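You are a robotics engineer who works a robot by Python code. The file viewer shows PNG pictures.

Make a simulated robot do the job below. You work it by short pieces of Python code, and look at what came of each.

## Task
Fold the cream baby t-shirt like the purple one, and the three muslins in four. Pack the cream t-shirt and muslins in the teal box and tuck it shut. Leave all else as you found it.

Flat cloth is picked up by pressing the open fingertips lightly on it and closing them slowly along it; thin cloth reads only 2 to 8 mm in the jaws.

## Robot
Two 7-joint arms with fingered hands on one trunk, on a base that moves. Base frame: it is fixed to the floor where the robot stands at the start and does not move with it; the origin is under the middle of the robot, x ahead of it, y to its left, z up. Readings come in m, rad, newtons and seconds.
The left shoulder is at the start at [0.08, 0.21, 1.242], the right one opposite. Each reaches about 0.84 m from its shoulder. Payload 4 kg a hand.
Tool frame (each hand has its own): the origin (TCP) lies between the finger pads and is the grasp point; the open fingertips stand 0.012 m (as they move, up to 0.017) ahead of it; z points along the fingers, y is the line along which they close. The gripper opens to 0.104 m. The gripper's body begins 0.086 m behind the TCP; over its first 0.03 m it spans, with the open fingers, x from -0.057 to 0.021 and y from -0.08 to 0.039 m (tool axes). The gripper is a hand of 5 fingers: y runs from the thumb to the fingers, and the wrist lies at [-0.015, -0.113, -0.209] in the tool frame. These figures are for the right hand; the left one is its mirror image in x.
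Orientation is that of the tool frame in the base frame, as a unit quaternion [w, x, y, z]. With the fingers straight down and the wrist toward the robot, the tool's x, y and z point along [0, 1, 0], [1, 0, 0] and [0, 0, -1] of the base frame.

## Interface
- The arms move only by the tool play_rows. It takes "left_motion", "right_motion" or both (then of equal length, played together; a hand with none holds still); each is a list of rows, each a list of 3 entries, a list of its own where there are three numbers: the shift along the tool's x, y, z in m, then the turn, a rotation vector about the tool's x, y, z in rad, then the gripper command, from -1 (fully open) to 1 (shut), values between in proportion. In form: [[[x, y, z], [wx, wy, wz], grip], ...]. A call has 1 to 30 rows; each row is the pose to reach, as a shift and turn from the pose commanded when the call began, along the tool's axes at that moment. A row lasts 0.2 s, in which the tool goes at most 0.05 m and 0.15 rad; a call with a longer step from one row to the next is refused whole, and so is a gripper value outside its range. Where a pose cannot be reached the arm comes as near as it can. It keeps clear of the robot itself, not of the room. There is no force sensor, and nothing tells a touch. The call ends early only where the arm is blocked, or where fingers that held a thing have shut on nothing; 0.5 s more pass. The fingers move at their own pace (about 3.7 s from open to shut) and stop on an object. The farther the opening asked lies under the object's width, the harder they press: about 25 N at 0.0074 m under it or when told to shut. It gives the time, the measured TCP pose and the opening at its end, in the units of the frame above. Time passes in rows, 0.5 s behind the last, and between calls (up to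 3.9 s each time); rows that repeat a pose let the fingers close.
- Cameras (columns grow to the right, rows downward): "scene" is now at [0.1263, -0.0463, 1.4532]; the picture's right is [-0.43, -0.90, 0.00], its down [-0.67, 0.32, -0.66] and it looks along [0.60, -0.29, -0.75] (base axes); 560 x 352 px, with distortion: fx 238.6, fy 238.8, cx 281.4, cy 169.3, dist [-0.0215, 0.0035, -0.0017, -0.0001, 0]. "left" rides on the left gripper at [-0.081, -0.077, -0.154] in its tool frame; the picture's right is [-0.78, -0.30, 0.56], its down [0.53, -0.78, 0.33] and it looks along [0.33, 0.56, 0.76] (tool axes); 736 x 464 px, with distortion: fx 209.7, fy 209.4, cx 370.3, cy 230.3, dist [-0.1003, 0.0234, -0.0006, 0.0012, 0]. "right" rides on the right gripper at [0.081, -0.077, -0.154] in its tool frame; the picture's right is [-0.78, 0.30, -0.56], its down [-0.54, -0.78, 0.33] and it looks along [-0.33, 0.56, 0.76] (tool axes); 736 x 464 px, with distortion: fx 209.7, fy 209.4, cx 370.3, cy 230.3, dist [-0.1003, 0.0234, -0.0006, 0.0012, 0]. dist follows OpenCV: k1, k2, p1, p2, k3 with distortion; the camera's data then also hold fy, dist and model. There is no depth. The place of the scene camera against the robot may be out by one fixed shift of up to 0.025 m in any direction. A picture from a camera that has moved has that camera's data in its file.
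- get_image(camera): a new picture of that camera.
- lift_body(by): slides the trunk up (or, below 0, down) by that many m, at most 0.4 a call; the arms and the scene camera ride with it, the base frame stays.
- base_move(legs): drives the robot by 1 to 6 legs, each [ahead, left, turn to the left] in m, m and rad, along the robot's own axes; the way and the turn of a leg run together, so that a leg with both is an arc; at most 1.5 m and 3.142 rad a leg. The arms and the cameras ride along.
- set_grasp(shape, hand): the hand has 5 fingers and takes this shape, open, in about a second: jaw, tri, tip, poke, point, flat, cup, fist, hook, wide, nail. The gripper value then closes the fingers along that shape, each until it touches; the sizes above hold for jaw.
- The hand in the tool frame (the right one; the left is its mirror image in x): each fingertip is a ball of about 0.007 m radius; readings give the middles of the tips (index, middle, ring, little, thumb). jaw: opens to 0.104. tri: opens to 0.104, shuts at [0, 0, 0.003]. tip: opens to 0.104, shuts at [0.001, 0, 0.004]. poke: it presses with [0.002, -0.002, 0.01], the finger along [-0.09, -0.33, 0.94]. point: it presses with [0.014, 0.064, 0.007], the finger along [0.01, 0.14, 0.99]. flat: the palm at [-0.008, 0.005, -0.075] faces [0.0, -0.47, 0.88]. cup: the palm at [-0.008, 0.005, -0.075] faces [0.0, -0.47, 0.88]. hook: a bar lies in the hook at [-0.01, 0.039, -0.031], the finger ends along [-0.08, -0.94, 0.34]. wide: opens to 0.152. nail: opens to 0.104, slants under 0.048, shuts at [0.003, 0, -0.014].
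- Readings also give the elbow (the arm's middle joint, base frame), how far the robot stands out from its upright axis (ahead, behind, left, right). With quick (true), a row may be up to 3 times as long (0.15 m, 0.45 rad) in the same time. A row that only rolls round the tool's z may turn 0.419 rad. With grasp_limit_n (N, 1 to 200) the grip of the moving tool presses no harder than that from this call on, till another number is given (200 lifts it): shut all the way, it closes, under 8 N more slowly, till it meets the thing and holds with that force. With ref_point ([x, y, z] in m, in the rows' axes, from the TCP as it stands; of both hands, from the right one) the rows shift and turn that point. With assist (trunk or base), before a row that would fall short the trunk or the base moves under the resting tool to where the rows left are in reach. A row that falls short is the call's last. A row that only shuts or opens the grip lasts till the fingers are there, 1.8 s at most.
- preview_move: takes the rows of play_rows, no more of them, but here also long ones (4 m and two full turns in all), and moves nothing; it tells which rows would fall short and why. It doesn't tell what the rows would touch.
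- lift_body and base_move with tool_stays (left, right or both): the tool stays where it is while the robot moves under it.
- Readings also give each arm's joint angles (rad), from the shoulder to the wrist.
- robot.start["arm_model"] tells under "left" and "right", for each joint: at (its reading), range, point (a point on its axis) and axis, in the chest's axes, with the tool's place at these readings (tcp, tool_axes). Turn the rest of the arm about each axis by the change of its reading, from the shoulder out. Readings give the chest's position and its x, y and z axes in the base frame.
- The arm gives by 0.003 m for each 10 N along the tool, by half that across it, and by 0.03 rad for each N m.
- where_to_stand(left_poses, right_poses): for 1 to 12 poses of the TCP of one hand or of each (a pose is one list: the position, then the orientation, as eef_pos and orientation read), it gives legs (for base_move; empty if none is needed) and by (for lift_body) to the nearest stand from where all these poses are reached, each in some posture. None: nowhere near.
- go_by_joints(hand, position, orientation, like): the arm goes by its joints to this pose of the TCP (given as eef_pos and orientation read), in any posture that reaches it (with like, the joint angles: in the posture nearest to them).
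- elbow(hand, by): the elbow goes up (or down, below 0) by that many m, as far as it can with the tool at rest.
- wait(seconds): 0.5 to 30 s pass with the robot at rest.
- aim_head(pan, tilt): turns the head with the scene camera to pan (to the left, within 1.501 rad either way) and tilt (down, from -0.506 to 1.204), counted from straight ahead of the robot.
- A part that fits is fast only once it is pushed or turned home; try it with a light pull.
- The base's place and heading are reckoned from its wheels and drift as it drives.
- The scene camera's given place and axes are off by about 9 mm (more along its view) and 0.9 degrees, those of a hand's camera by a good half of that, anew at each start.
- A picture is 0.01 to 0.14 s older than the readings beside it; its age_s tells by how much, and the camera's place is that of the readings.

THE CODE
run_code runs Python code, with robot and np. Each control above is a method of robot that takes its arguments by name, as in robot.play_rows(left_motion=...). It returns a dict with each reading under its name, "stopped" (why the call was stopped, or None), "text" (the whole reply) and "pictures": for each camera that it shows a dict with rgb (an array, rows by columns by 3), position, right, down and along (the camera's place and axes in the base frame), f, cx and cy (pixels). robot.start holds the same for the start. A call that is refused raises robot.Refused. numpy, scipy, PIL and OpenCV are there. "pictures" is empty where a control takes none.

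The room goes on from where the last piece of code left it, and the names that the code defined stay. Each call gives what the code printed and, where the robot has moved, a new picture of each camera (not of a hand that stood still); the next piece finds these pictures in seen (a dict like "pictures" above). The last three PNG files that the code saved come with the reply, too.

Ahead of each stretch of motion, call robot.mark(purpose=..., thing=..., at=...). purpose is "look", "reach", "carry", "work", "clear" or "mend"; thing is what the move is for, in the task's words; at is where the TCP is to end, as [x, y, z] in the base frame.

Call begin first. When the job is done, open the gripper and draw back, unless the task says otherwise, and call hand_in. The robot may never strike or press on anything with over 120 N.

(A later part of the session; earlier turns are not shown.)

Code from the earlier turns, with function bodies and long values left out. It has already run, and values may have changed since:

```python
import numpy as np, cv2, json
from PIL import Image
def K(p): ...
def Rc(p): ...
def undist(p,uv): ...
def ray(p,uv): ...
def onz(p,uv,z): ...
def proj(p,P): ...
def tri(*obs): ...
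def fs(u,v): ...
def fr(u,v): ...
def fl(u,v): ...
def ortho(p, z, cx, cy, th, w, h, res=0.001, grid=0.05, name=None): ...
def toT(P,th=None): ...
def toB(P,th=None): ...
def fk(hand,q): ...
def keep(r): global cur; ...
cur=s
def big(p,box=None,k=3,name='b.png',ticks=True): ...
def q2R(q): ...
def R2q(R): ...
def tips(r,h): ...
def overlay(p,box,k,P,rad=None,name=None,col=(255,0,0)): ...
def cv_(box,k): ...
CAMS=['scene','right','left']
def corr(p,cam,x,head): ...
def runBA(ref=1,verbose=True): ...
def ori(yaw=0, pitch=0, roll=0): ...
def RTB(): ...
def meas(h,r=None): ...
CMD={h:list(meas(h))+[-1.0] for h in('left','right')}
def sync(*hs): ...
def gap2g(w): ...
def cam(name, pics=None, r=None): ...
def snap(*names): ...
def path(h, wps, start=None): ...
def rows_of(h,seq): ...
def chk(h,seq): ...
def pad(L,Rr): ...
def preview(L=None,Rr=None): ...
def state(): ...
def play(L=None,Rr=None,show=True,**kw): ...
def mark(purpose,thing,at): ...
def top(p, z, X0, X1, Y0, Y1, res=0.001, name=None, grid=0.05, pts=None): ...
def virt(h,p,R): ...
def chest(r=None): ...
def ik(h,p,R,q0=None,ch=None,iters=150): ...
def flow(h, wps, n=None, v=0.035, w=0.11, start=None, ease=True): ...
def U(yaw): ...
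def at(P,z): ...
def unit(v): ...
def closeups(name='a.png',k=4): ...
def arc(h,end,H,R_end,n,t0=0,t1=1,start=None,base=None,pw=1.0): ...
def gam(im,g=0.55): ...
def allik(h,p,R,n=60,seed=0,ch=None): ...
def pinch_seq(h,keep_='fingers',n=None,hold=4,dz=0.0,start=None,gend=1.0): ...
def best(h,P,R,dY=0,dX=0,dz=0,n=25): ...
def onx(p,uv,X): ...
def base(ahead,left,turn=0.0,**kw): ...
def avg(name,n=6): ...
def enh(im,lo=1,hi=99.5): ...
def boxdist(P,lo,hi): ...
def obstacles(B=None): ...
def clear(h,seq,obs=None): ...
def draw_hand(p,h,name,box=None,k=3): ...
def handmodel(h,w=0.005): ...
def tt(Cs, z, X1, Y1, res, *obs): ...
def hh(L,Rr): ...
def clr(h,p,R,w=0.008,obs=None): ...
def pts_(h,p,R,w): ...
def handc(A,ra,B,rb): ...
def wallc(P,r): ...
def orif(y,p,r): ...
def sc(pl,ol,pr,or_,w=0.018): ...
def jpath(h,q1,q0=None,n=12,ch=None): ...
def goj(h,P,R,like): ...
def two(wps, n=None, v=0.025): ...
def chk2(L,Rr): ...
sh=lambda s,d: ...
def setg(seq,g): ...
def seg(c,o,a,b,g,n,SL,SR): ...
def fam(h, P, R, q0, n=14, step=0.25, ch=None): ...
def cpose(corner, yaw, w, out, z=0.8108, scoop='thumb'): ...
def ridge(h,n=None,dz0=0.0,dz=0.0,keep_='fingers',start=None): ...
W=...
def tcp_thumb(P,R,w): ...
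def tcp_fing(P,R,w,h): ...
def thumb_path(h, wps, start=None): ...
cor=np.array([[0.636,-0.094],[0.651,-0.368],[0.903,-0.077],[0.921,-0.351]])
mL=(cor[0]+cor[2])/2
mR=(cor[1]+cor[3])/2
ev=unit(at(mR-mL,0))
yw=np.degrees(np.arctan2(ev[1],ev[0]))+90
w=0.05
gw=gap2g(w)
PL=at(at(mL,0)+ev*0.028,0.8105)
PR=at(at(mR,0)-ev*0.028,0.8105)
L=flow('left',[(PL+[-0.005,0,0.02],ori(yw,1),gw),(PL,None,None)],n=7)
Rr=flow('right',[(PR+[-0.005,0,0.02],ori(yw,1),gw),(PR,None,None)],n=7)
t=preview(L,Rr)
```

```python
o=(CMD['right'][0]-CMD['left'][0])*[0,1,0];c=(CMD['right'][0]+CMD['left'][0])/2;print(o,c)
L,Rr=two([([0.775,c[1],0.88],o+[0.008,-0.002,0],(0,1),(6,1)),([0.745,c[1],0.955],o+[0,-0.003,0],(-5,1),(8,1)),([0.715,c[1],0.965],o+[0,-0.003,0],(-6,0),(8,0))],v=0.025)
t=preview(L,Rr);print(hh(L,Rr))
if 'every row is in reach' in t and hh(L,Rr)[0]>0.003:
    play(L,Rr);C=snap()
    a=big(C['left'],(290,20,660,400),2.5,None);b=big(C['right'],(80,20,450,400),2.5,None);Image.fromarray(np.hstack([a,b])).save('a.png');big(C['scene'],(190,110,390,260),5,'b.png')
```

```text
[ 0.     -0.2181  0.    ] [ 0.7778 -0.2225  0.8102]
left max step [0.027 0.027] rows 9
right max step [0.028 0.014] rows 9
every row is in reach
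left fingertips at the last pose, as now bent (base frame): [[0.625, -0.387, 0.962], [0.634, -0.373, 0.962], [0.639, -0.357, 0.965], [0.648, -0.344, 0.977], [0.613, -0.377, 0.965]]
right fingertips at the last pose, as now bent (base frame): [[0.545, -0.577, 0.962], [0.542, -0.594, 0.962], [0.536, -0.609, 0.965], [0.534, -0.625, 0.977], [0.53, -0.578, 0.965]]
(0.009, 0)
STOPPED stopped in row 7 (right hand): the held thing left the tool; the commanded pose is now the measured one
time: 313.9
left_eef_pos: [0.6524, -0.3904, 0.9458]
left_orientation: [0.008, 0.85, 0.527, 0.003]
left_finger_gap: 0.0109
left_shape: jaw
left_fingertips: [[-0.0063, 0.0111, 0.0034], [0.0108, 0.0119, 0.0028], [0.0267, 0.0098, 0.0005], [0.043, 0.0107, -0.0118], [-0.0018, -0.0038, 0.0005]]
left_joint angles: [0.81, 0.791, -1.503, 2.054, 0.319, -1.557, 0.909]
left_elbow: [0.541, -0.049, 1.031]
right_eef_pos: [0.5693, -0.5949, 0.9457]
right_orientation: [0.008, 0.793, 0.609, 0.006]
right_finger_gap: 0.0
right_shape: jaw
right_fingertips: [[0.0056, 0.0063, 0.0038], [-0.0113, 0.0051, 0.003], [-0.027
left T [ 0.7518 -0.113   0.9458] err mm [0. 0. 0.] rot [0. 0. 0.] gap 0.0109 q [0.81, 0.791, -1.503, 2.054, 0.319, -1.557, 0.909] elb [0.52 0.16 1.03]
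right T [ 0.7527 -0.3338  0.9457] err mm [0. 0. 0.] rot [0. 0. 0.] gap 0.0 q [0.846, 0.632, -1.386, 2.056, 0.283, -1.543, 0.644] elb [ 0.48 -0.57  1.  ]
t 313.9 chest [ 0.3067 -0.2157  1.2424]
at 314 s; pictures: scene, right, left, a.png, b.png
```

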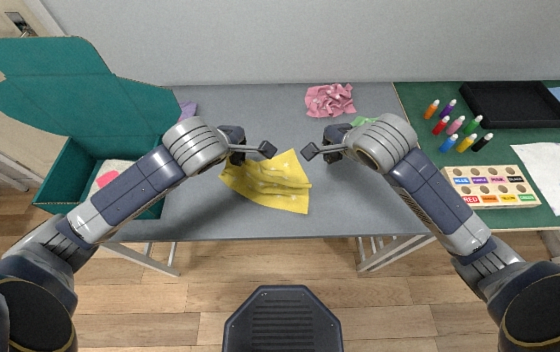

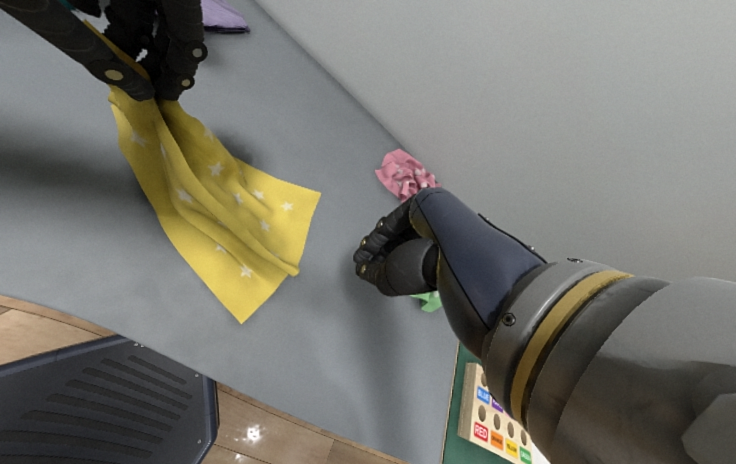

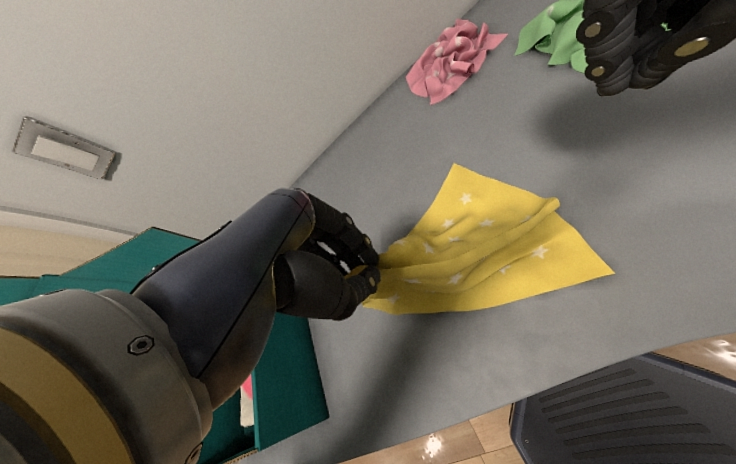

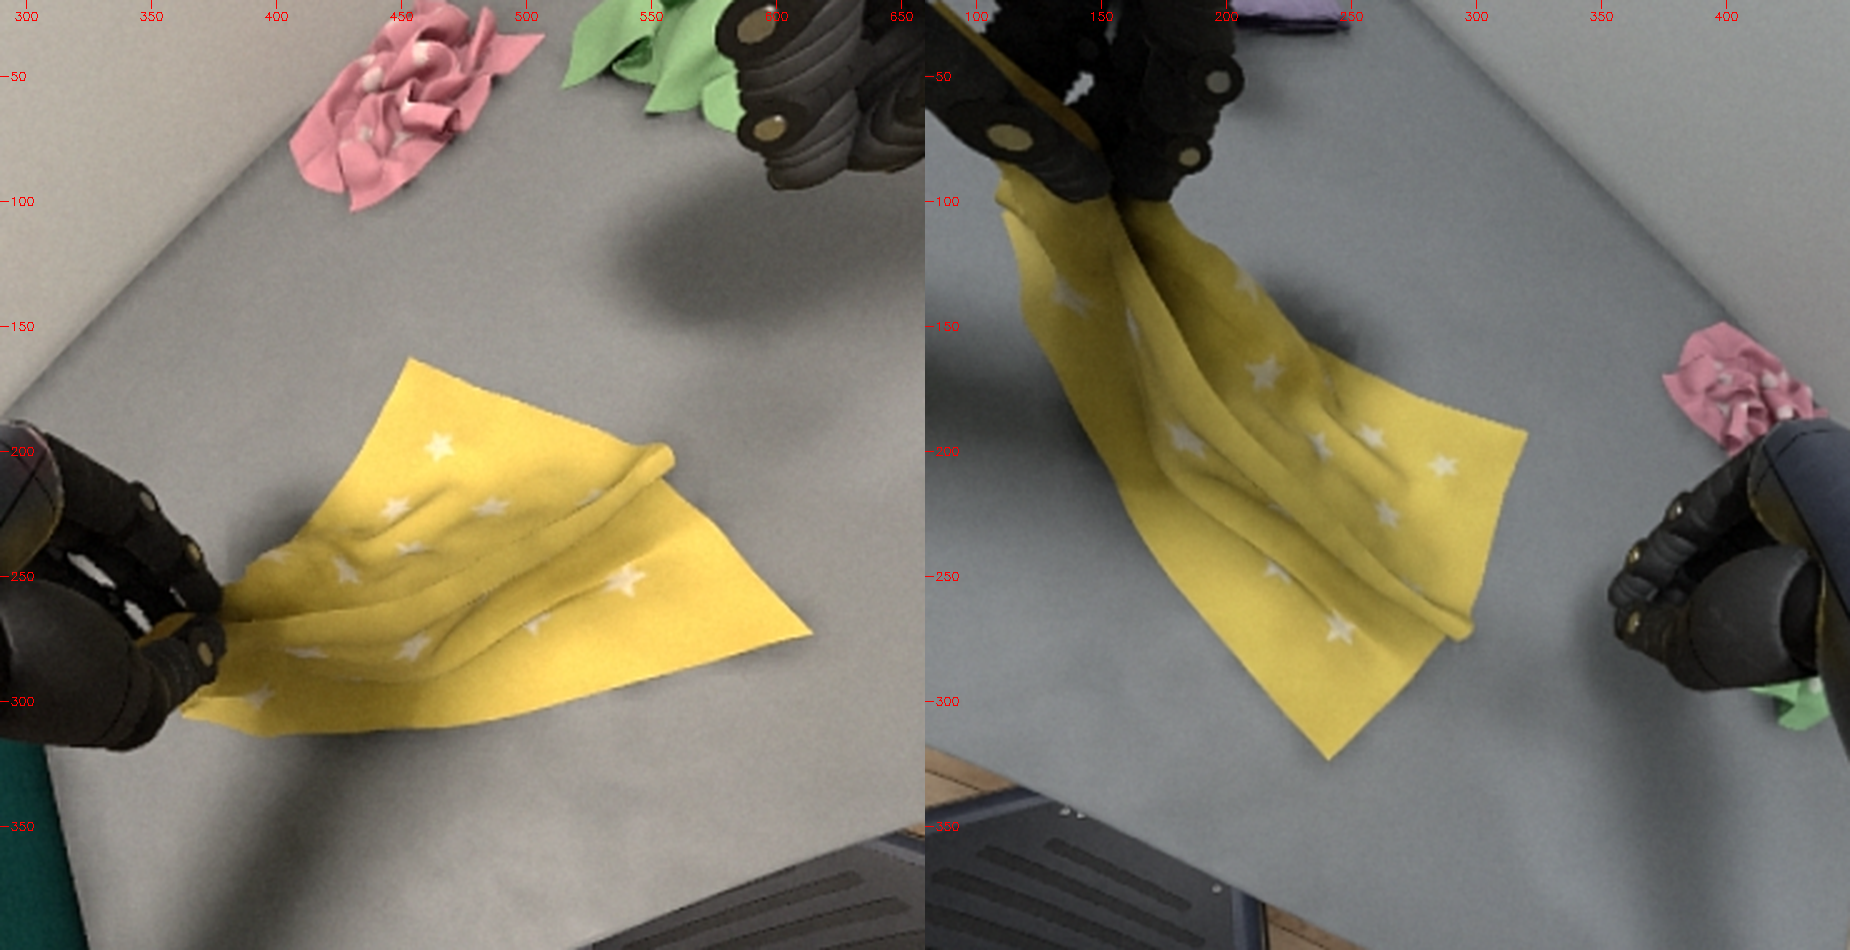

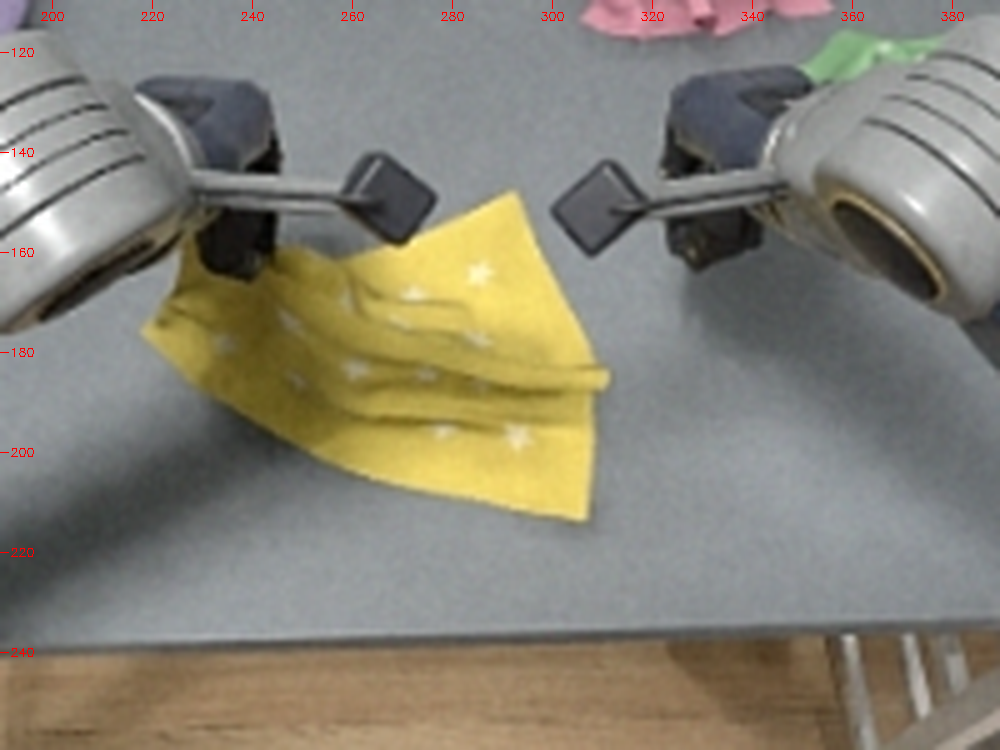

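```python
print(tri((C['left'],(557,202)),(C['right'],(296,272)),(C['scene'],(311,185))))
for n,a,b in(('FR',(453,163),(320,193)),('NR',(614,272),(241,323))): print(n,*tri((C['left'],a),(C['right'],b)))
top(C['right'],0.803,0.62,0.96,-0.38,-0.02,0.0004,name='a.png',grid=0.02);top(C['left'],0.803,0.62,0.96,-0.38,-0.02,0.0004,name='b.png',grid=0.02);
```

```text
(array([ 0.7549, -0.3023,  0.8113]), [0.0014, 0.0007, 0.0011])
FR [ 0.8988 -0.2549  0.8011] [0.0011, 0.0011]
NR [ 0.6687 -0.2845  0.8108] [0.0002, 0.0002]
at 314 s; pictures: a.png, b.png
```

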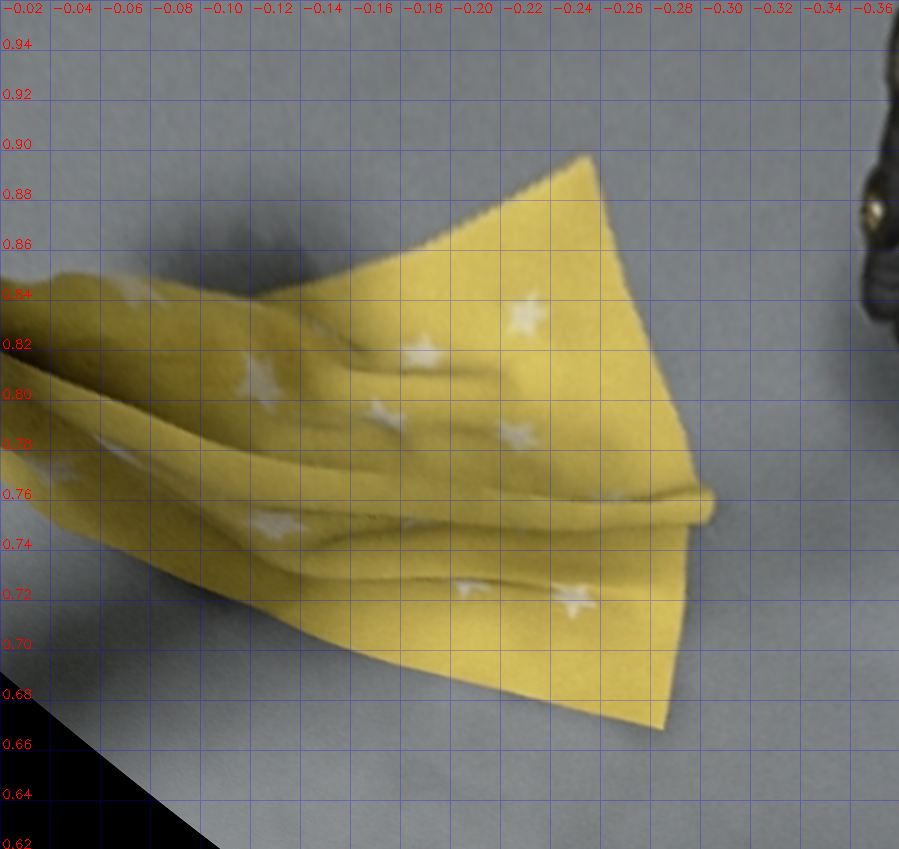

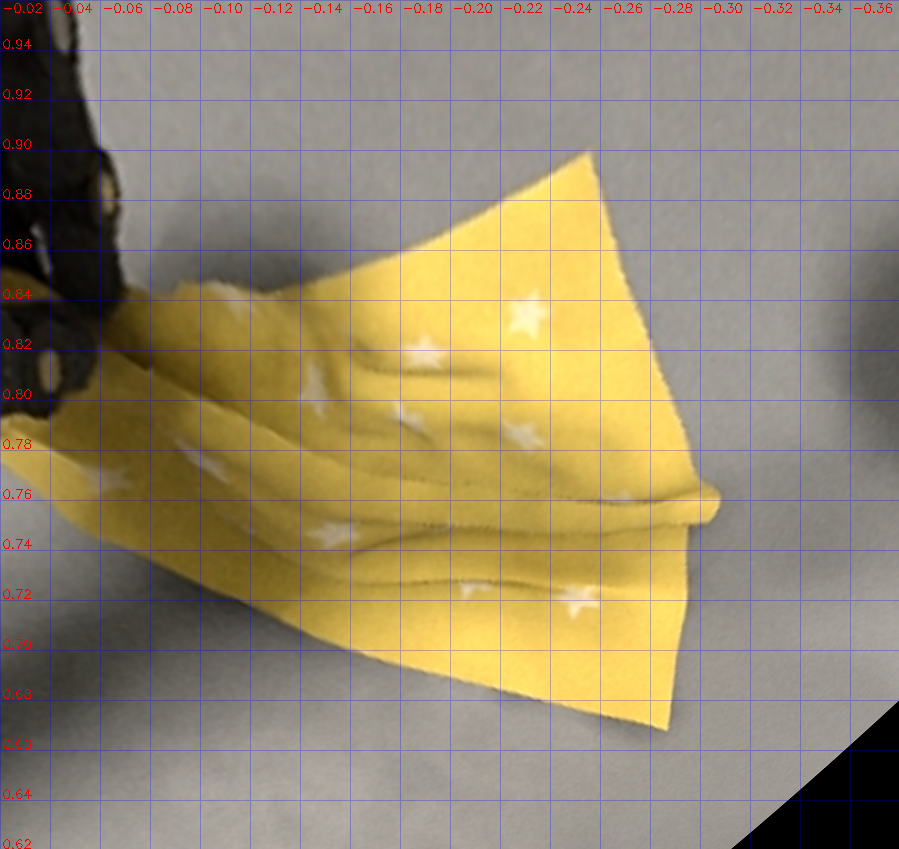

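```python
CMD['right'][2]=1.0
w=0.064;gw=gap2g(w);yr=8
R=ori(yr,-1);PR=at(np.array([0.741,-0.266,0])+U(yr)*(w/2+0.008),0.8108)
Rr=flow('right',[([0.765,-0.29,0.89],ori(yr,0),gap2g(0.04)),(PR+[0,0,0.03],R,gw),(PR,None,None)],n=12)
t=preview(None,Rr);print(hh(None,Rr))
if 'every row is in reach' in t and hh(None,Rr)[0]>0.003:
    mark('mend','yellow muslin, right end of the fold (slipped)',PR);play(None,Rr);print(toT(tips(cur,'right'))[[0,1,4]])
    play(None,ridge('right',keep_='thumb',dz=-0.0008),grasp_limit_n=8);print(toT(tips(cur,'right'))[[0,1,4]]);C=snap()
    a=big(C['left'],(420,120,660,340),4,None);b=big(C['right'],(240,150,480,370),4,None);Image.fromarray(np.hstack([a,b])).save('a.png');top(C['right'],0.803,0.62,0.96,-0.38,-0.02,0.0004,name='b.png',grid=0.02)
```

```text
right max step [0.018 0.005] rows 12
every row is in reach
right fingertips at the last pose, as now bent (base frame): [[0.631, -0.534, 0.807], [0.625, -0.55, 0.808], [0.619, -0.565, 0.811], [0.618, -0.58, 0.823], [0.621, -0.537, 0.809]]
(0.012, 3)
left T [ 0.7518 -0.113   0.9461] err mm [-0.   0.1  0.3] rot [0. 0. 0.] gap 0.0109 q [0.806, 0.792, -1.499, 2.054, 0.323, -1.56, 0.911] elb [0.52 0.16 1.03]
right T [ 0.7815 -0.2605  0.8125] err mm [ 0.9 -0.1  1.7] rot [-0.009 -0.004 -0.002] gap 0.0632 q [0.606, 0.506, -1.456, 1.611, 0.058, -1.196, 0.799] elb [ 0.49 -0.52  0.98]
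t 317.0 chest [ 0.3065 -0.2154  1.2421]
[[ 0.8185 -0.2491  0.8079]
 [ 0.8218 -0.2669  0.8083]
 [ 0.7433 -0.2655  0.8098]]
left T [ 0.7521 -0.1129  0.946 ] err mm [0.3 0.1 0.2] rot [0. 0. 0.] gap 0.0109 q [0.806, 0.792, -1.499, 2.053, 0.321, -1.559, 0.911] elb [0.52 0.16 1.03]
right T [ 0.7502 -0.2645  0.8117] err mm [1.3 0.4 1.7] rot [-0.007  0.    -0.002] gap 0.0189 q [0.771, 0.424, -1.599, 1.712, -0.012, -1.218, 0.787] elb [ 0.46 -0.53  0.97]
t 321.6 chest [ 0.3069 -0.2154  1.2424]
[[ 0.7652 -0.2576  0.8086]
 [ 0.7668 -0.2737  0.8087]
 [ 0.7409 -0.2662  0.8112]]
at 322 s; pictures: scene, right, a.png, b.png
```

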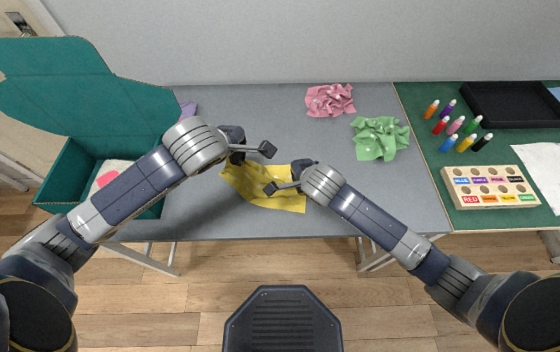

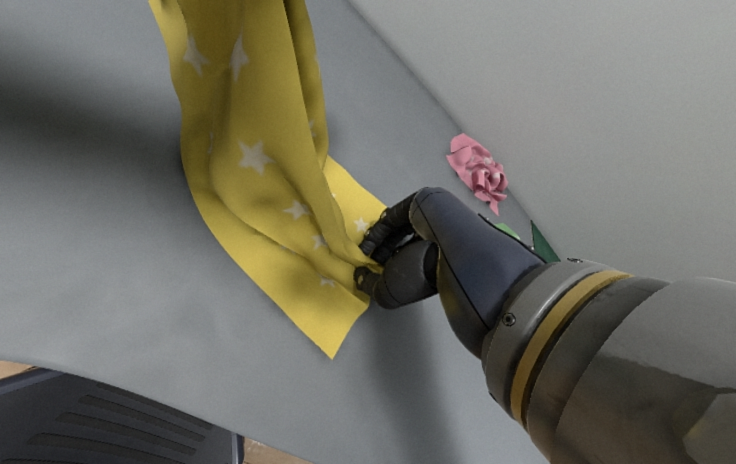

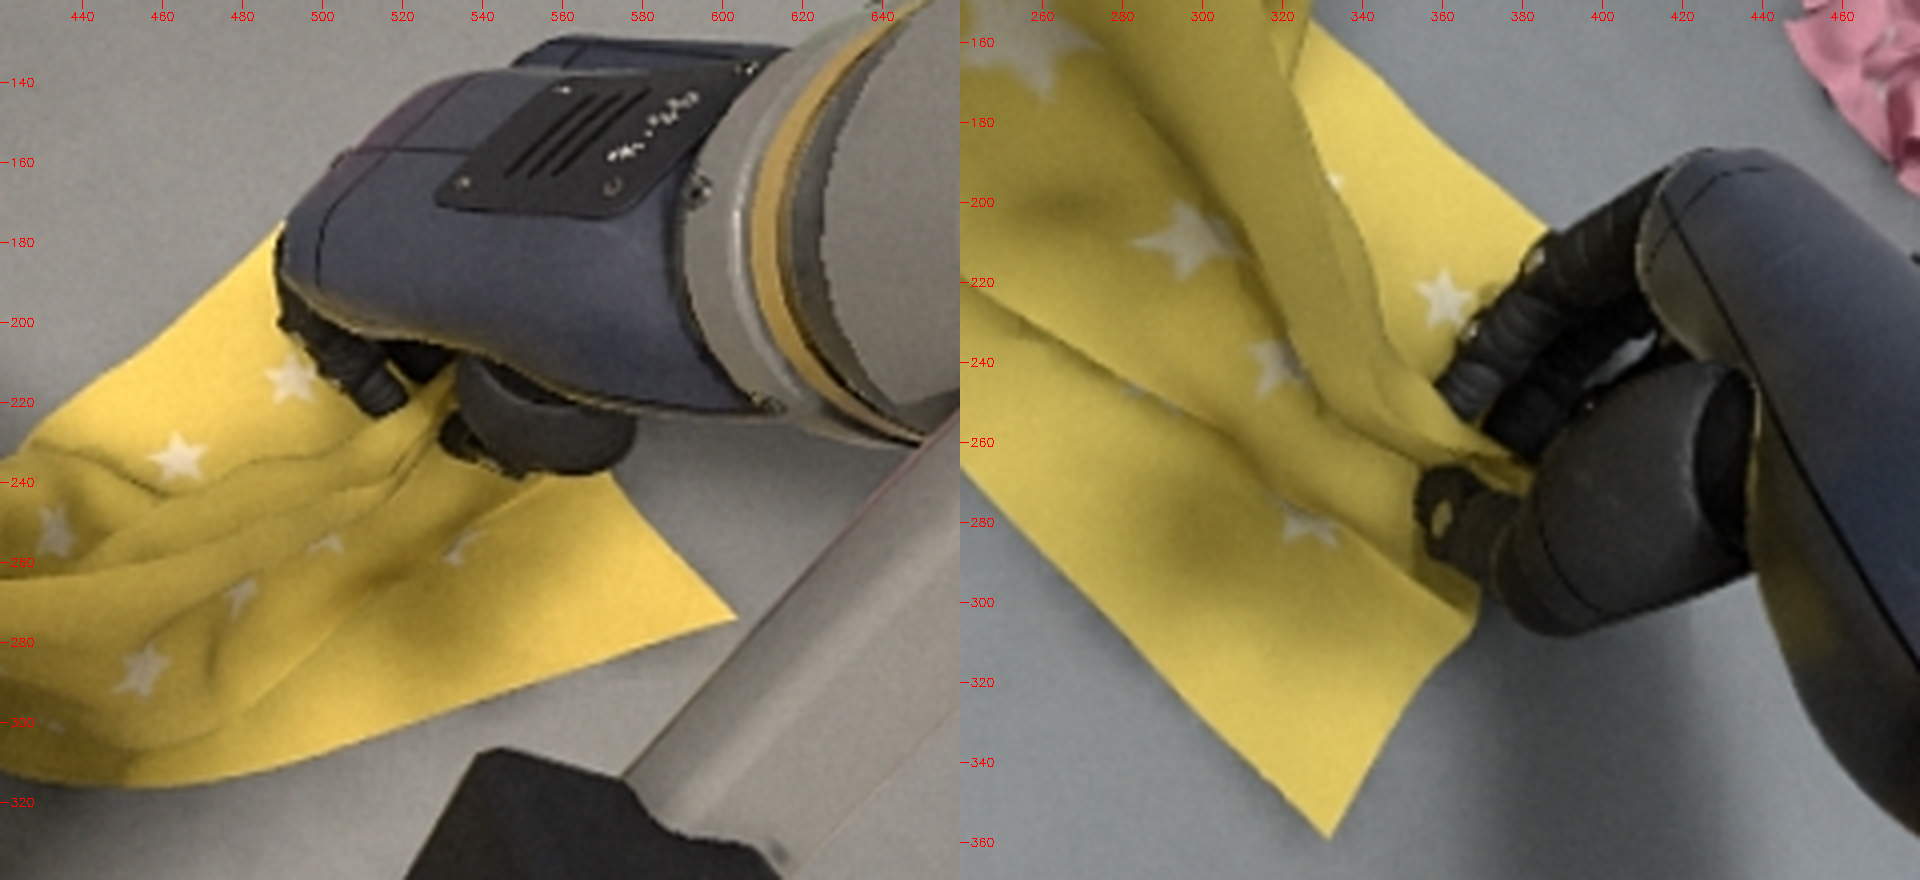

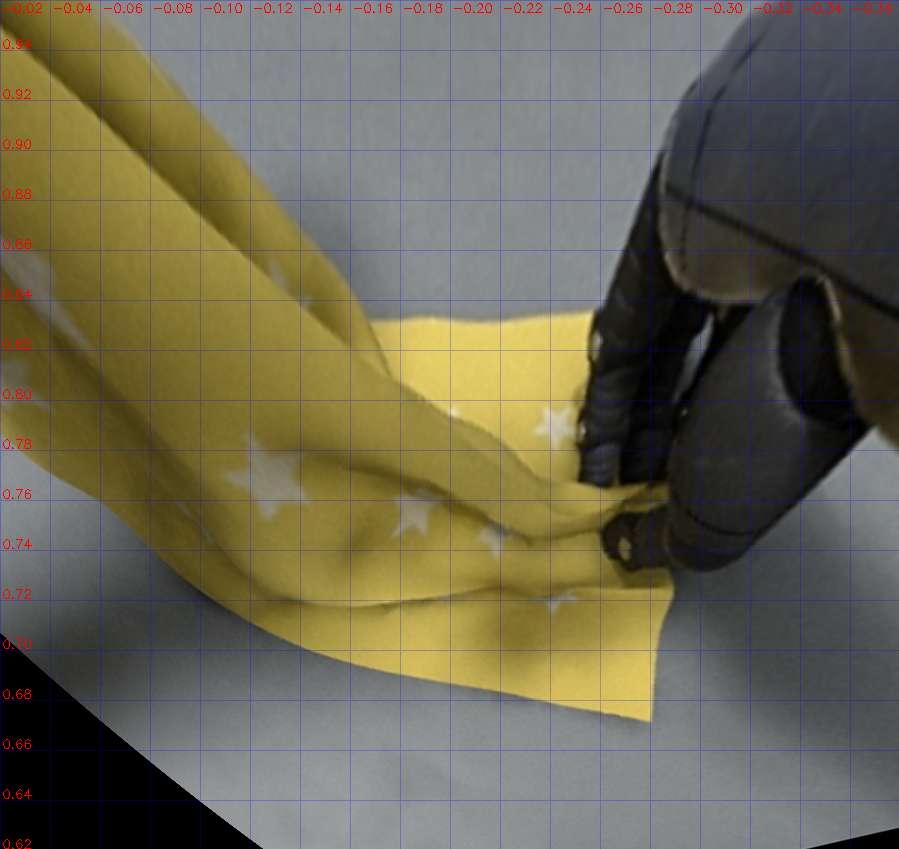

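```python
CMD['left'][2]=1.0
L=flow('left',[([0.73,-0.108,0.962],ori(-8,0),None)],n=8)
Rr=flow('right',[([0.745,-0.295,0.87],ori(9,0),None),([0.73,-0.315,0.94],ori(12,0),None)],n=8)
t=preview(L,Rr);print(hh(L,Rr))
if 'every row is in reach' in t and hh(L,Rr)[0]>0.003:
    mark('work','fold the yellow muslin in half',Rr[-1][0]);play(L,Rr);C=snap()
    a=big(C['left'],(290,20,660,400),2.5,None);b=big(C['right'],(80,20,450,400),2.5,None);Image.fromarray(np.hstack([a,b])).save('a.png');big(C['scene'],(190,110,390,260),5,'b.png')
```

```text
left max step [0.004 0.011] rows 8
right max step [0.021 0.015] rows 8
every row is in reach
left fingertips at the last pose, as now bent (base frame): [[0.64, -0.389, 0.959], [0.65, -0.374, 0.959], [0.655, -0.359, 0.962], [0.665, -0.346, 0.974], [0.63, -0.378, 0.962]]
right fingertips at the last pose, as now bent (base frame): [[0.572, -0.567, 0.937], [0.568, -0.582, 0.937], [0.562, -0.598, 0.94], [0.562, -0.613, 0.952], [0.547, -0.567, 0.939]]
(0.03, 6)
left T [ 0.7305 -0.1077  0.9618] err mm [ 0.5  0.3 -0.2] rot [-0.001  0.002 -0.002] gap 0.0109 q [0.86, 0.808, -1.496, 2.143, 0.391, -1.599, 0.85] elb [0.51 0.17 1.03]
right T [ 0.7304 -0.3154  0.9401] err mm [ 0.4 -0.4  0.1] rot [-0.003  0.    -0.006] gap 0.0087 q [0.864, 0.607, -1.454, 2.098, 0.288, -1.543, 0.62] elb [ 0.48 -0.57  1.  ]
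t 323.7 chest [ 0.3071 -0.2156  1.2428]
at 325 s; pictures: scene, right, left, a.png, b.png
```

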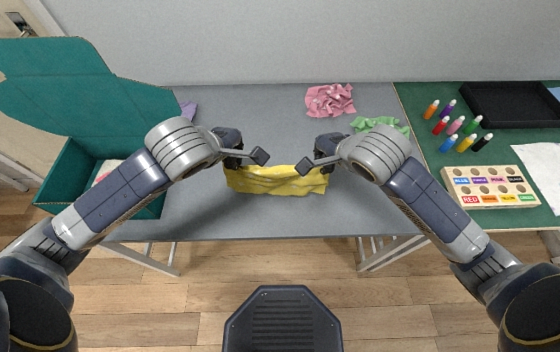

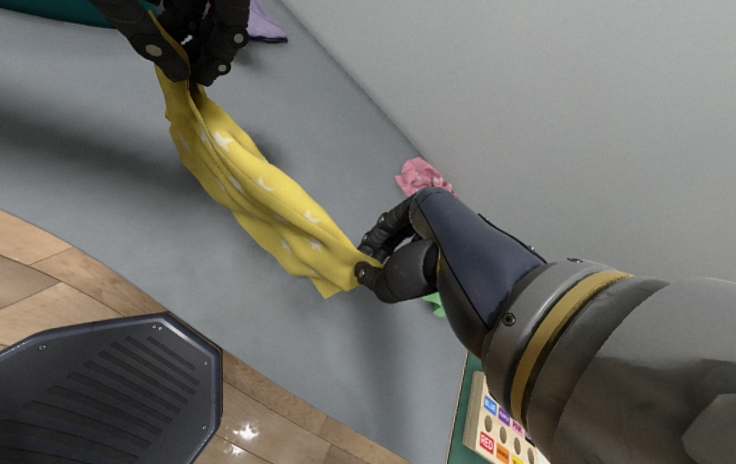

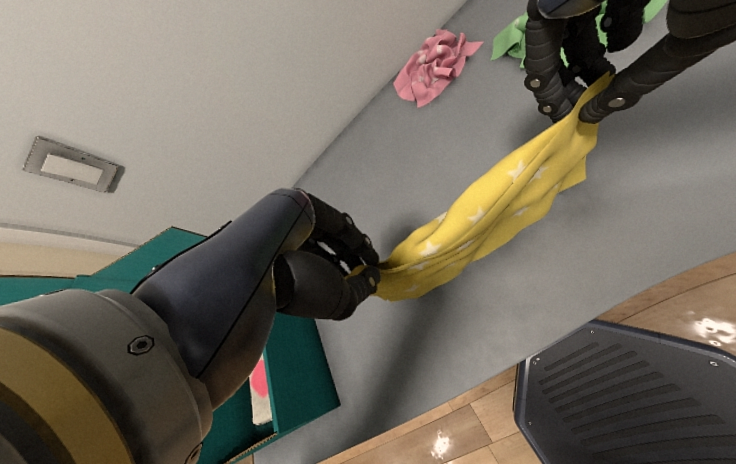

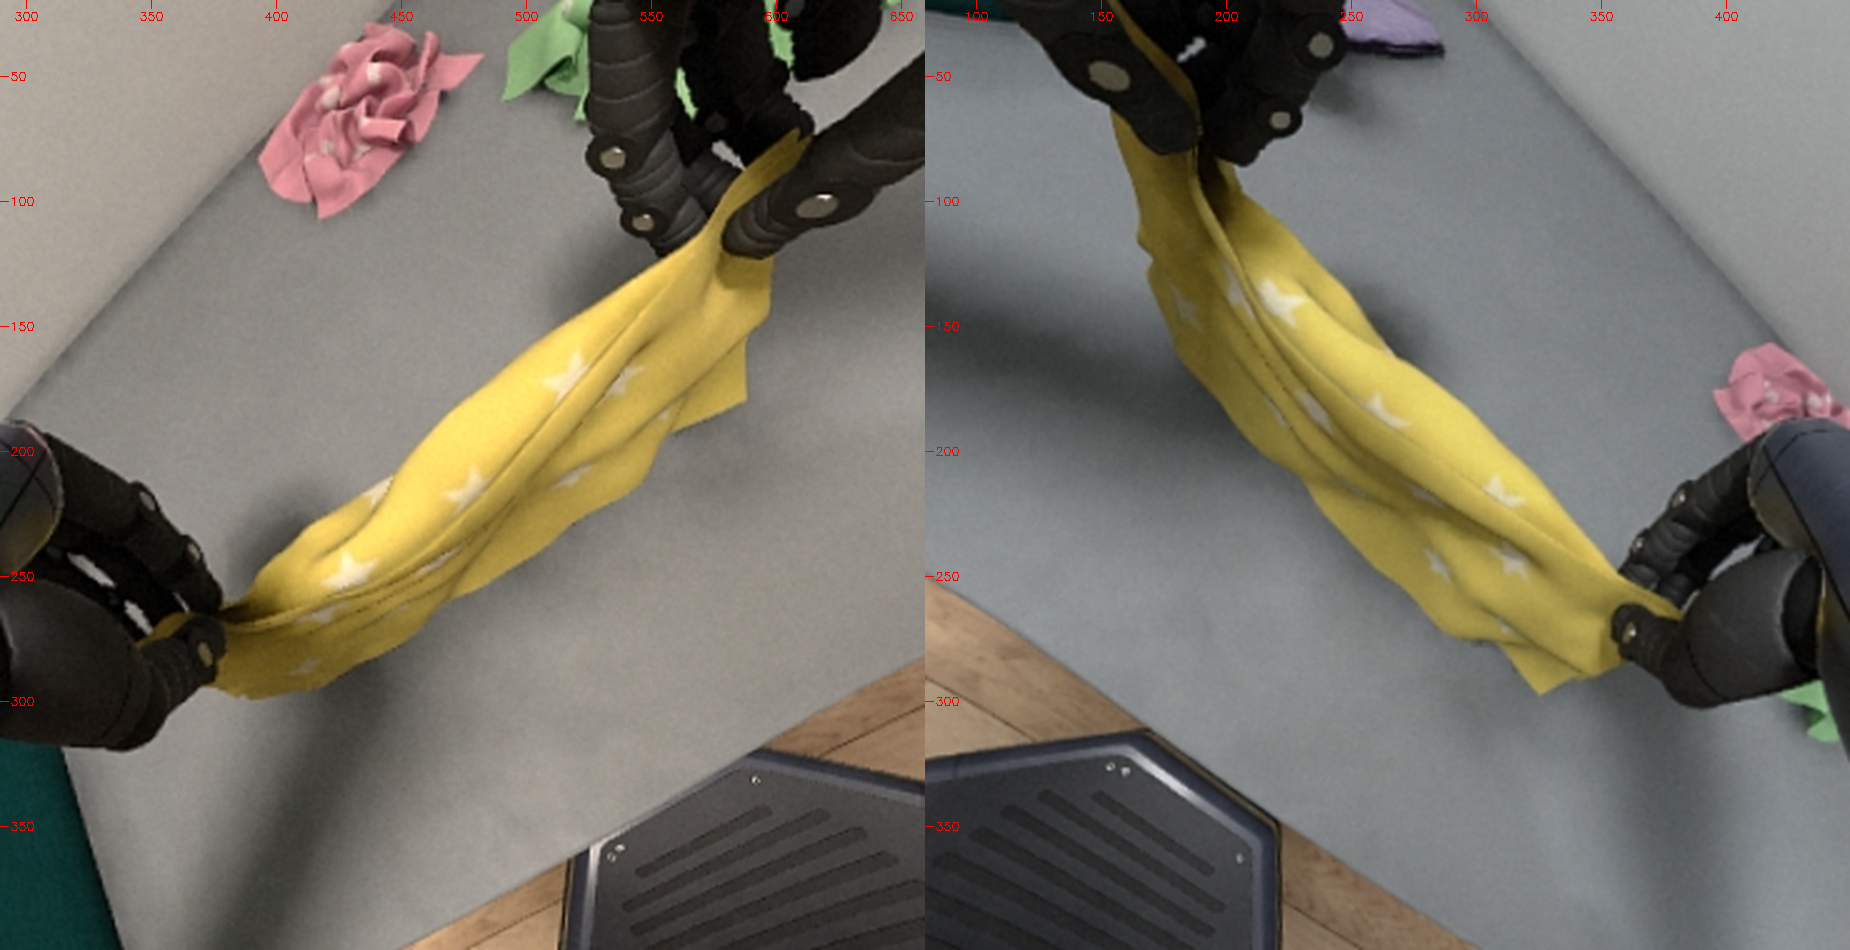

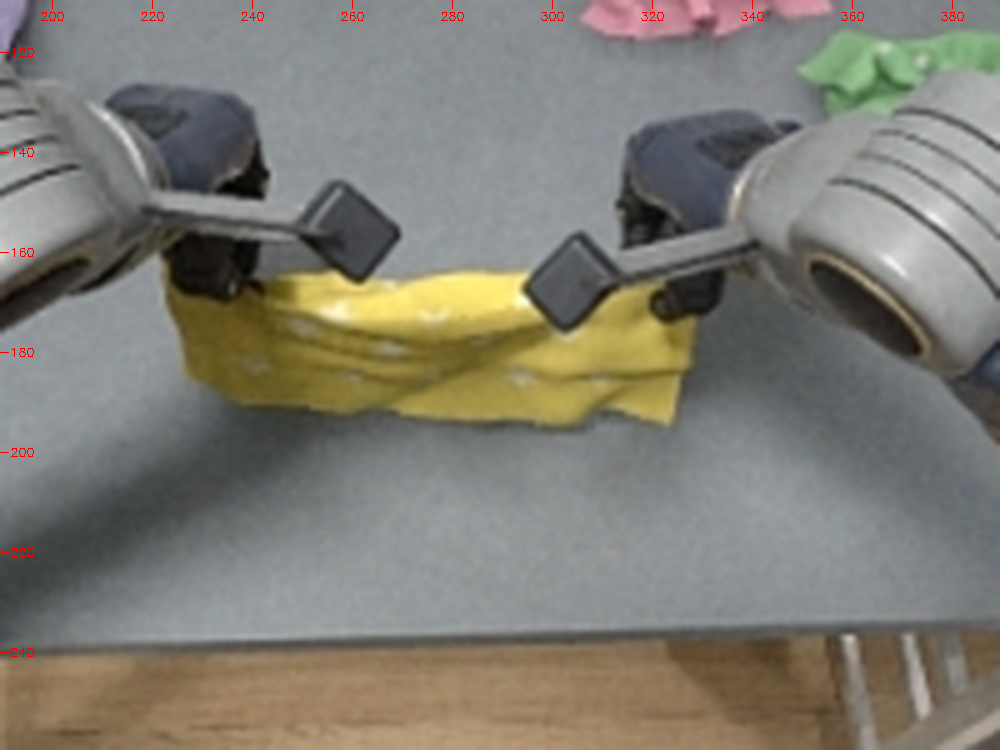

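```python
C={n:avg(n) for n in CAMS}
print(tri((C['left'],(588,179)),(C['right'],(326,296)),(C['scene'],(324,194))))
print('stars',tri((C['left'],(518,210)),(C['right'],(285,245)),(C['scene'],(294,185))),tri((C['left'],(412,286)),(C['right'],(183,143)),(C['scene'],(241,183))))
big(C['left'],(350,80,630,320),5,'a.png');big(C['right'],(140,60,400,310),5,'b.png');big(C['scene'],(210,150,340,205),10,'c.png');
```

```text
(array([ 0.7193, -0.3342,  0.8267]), [0.0021, 0.0032, 0.0014])
stars (array([ 0.7249, -0.2491,  0.8676]), [0.0009, 0.002, 0.0015]) (array([ 0.7218, -0.1125,  0.8894]), [0.0012, 0.0016, 0.001])
at 325 s; pictures: a.png, b.png, c.png
```

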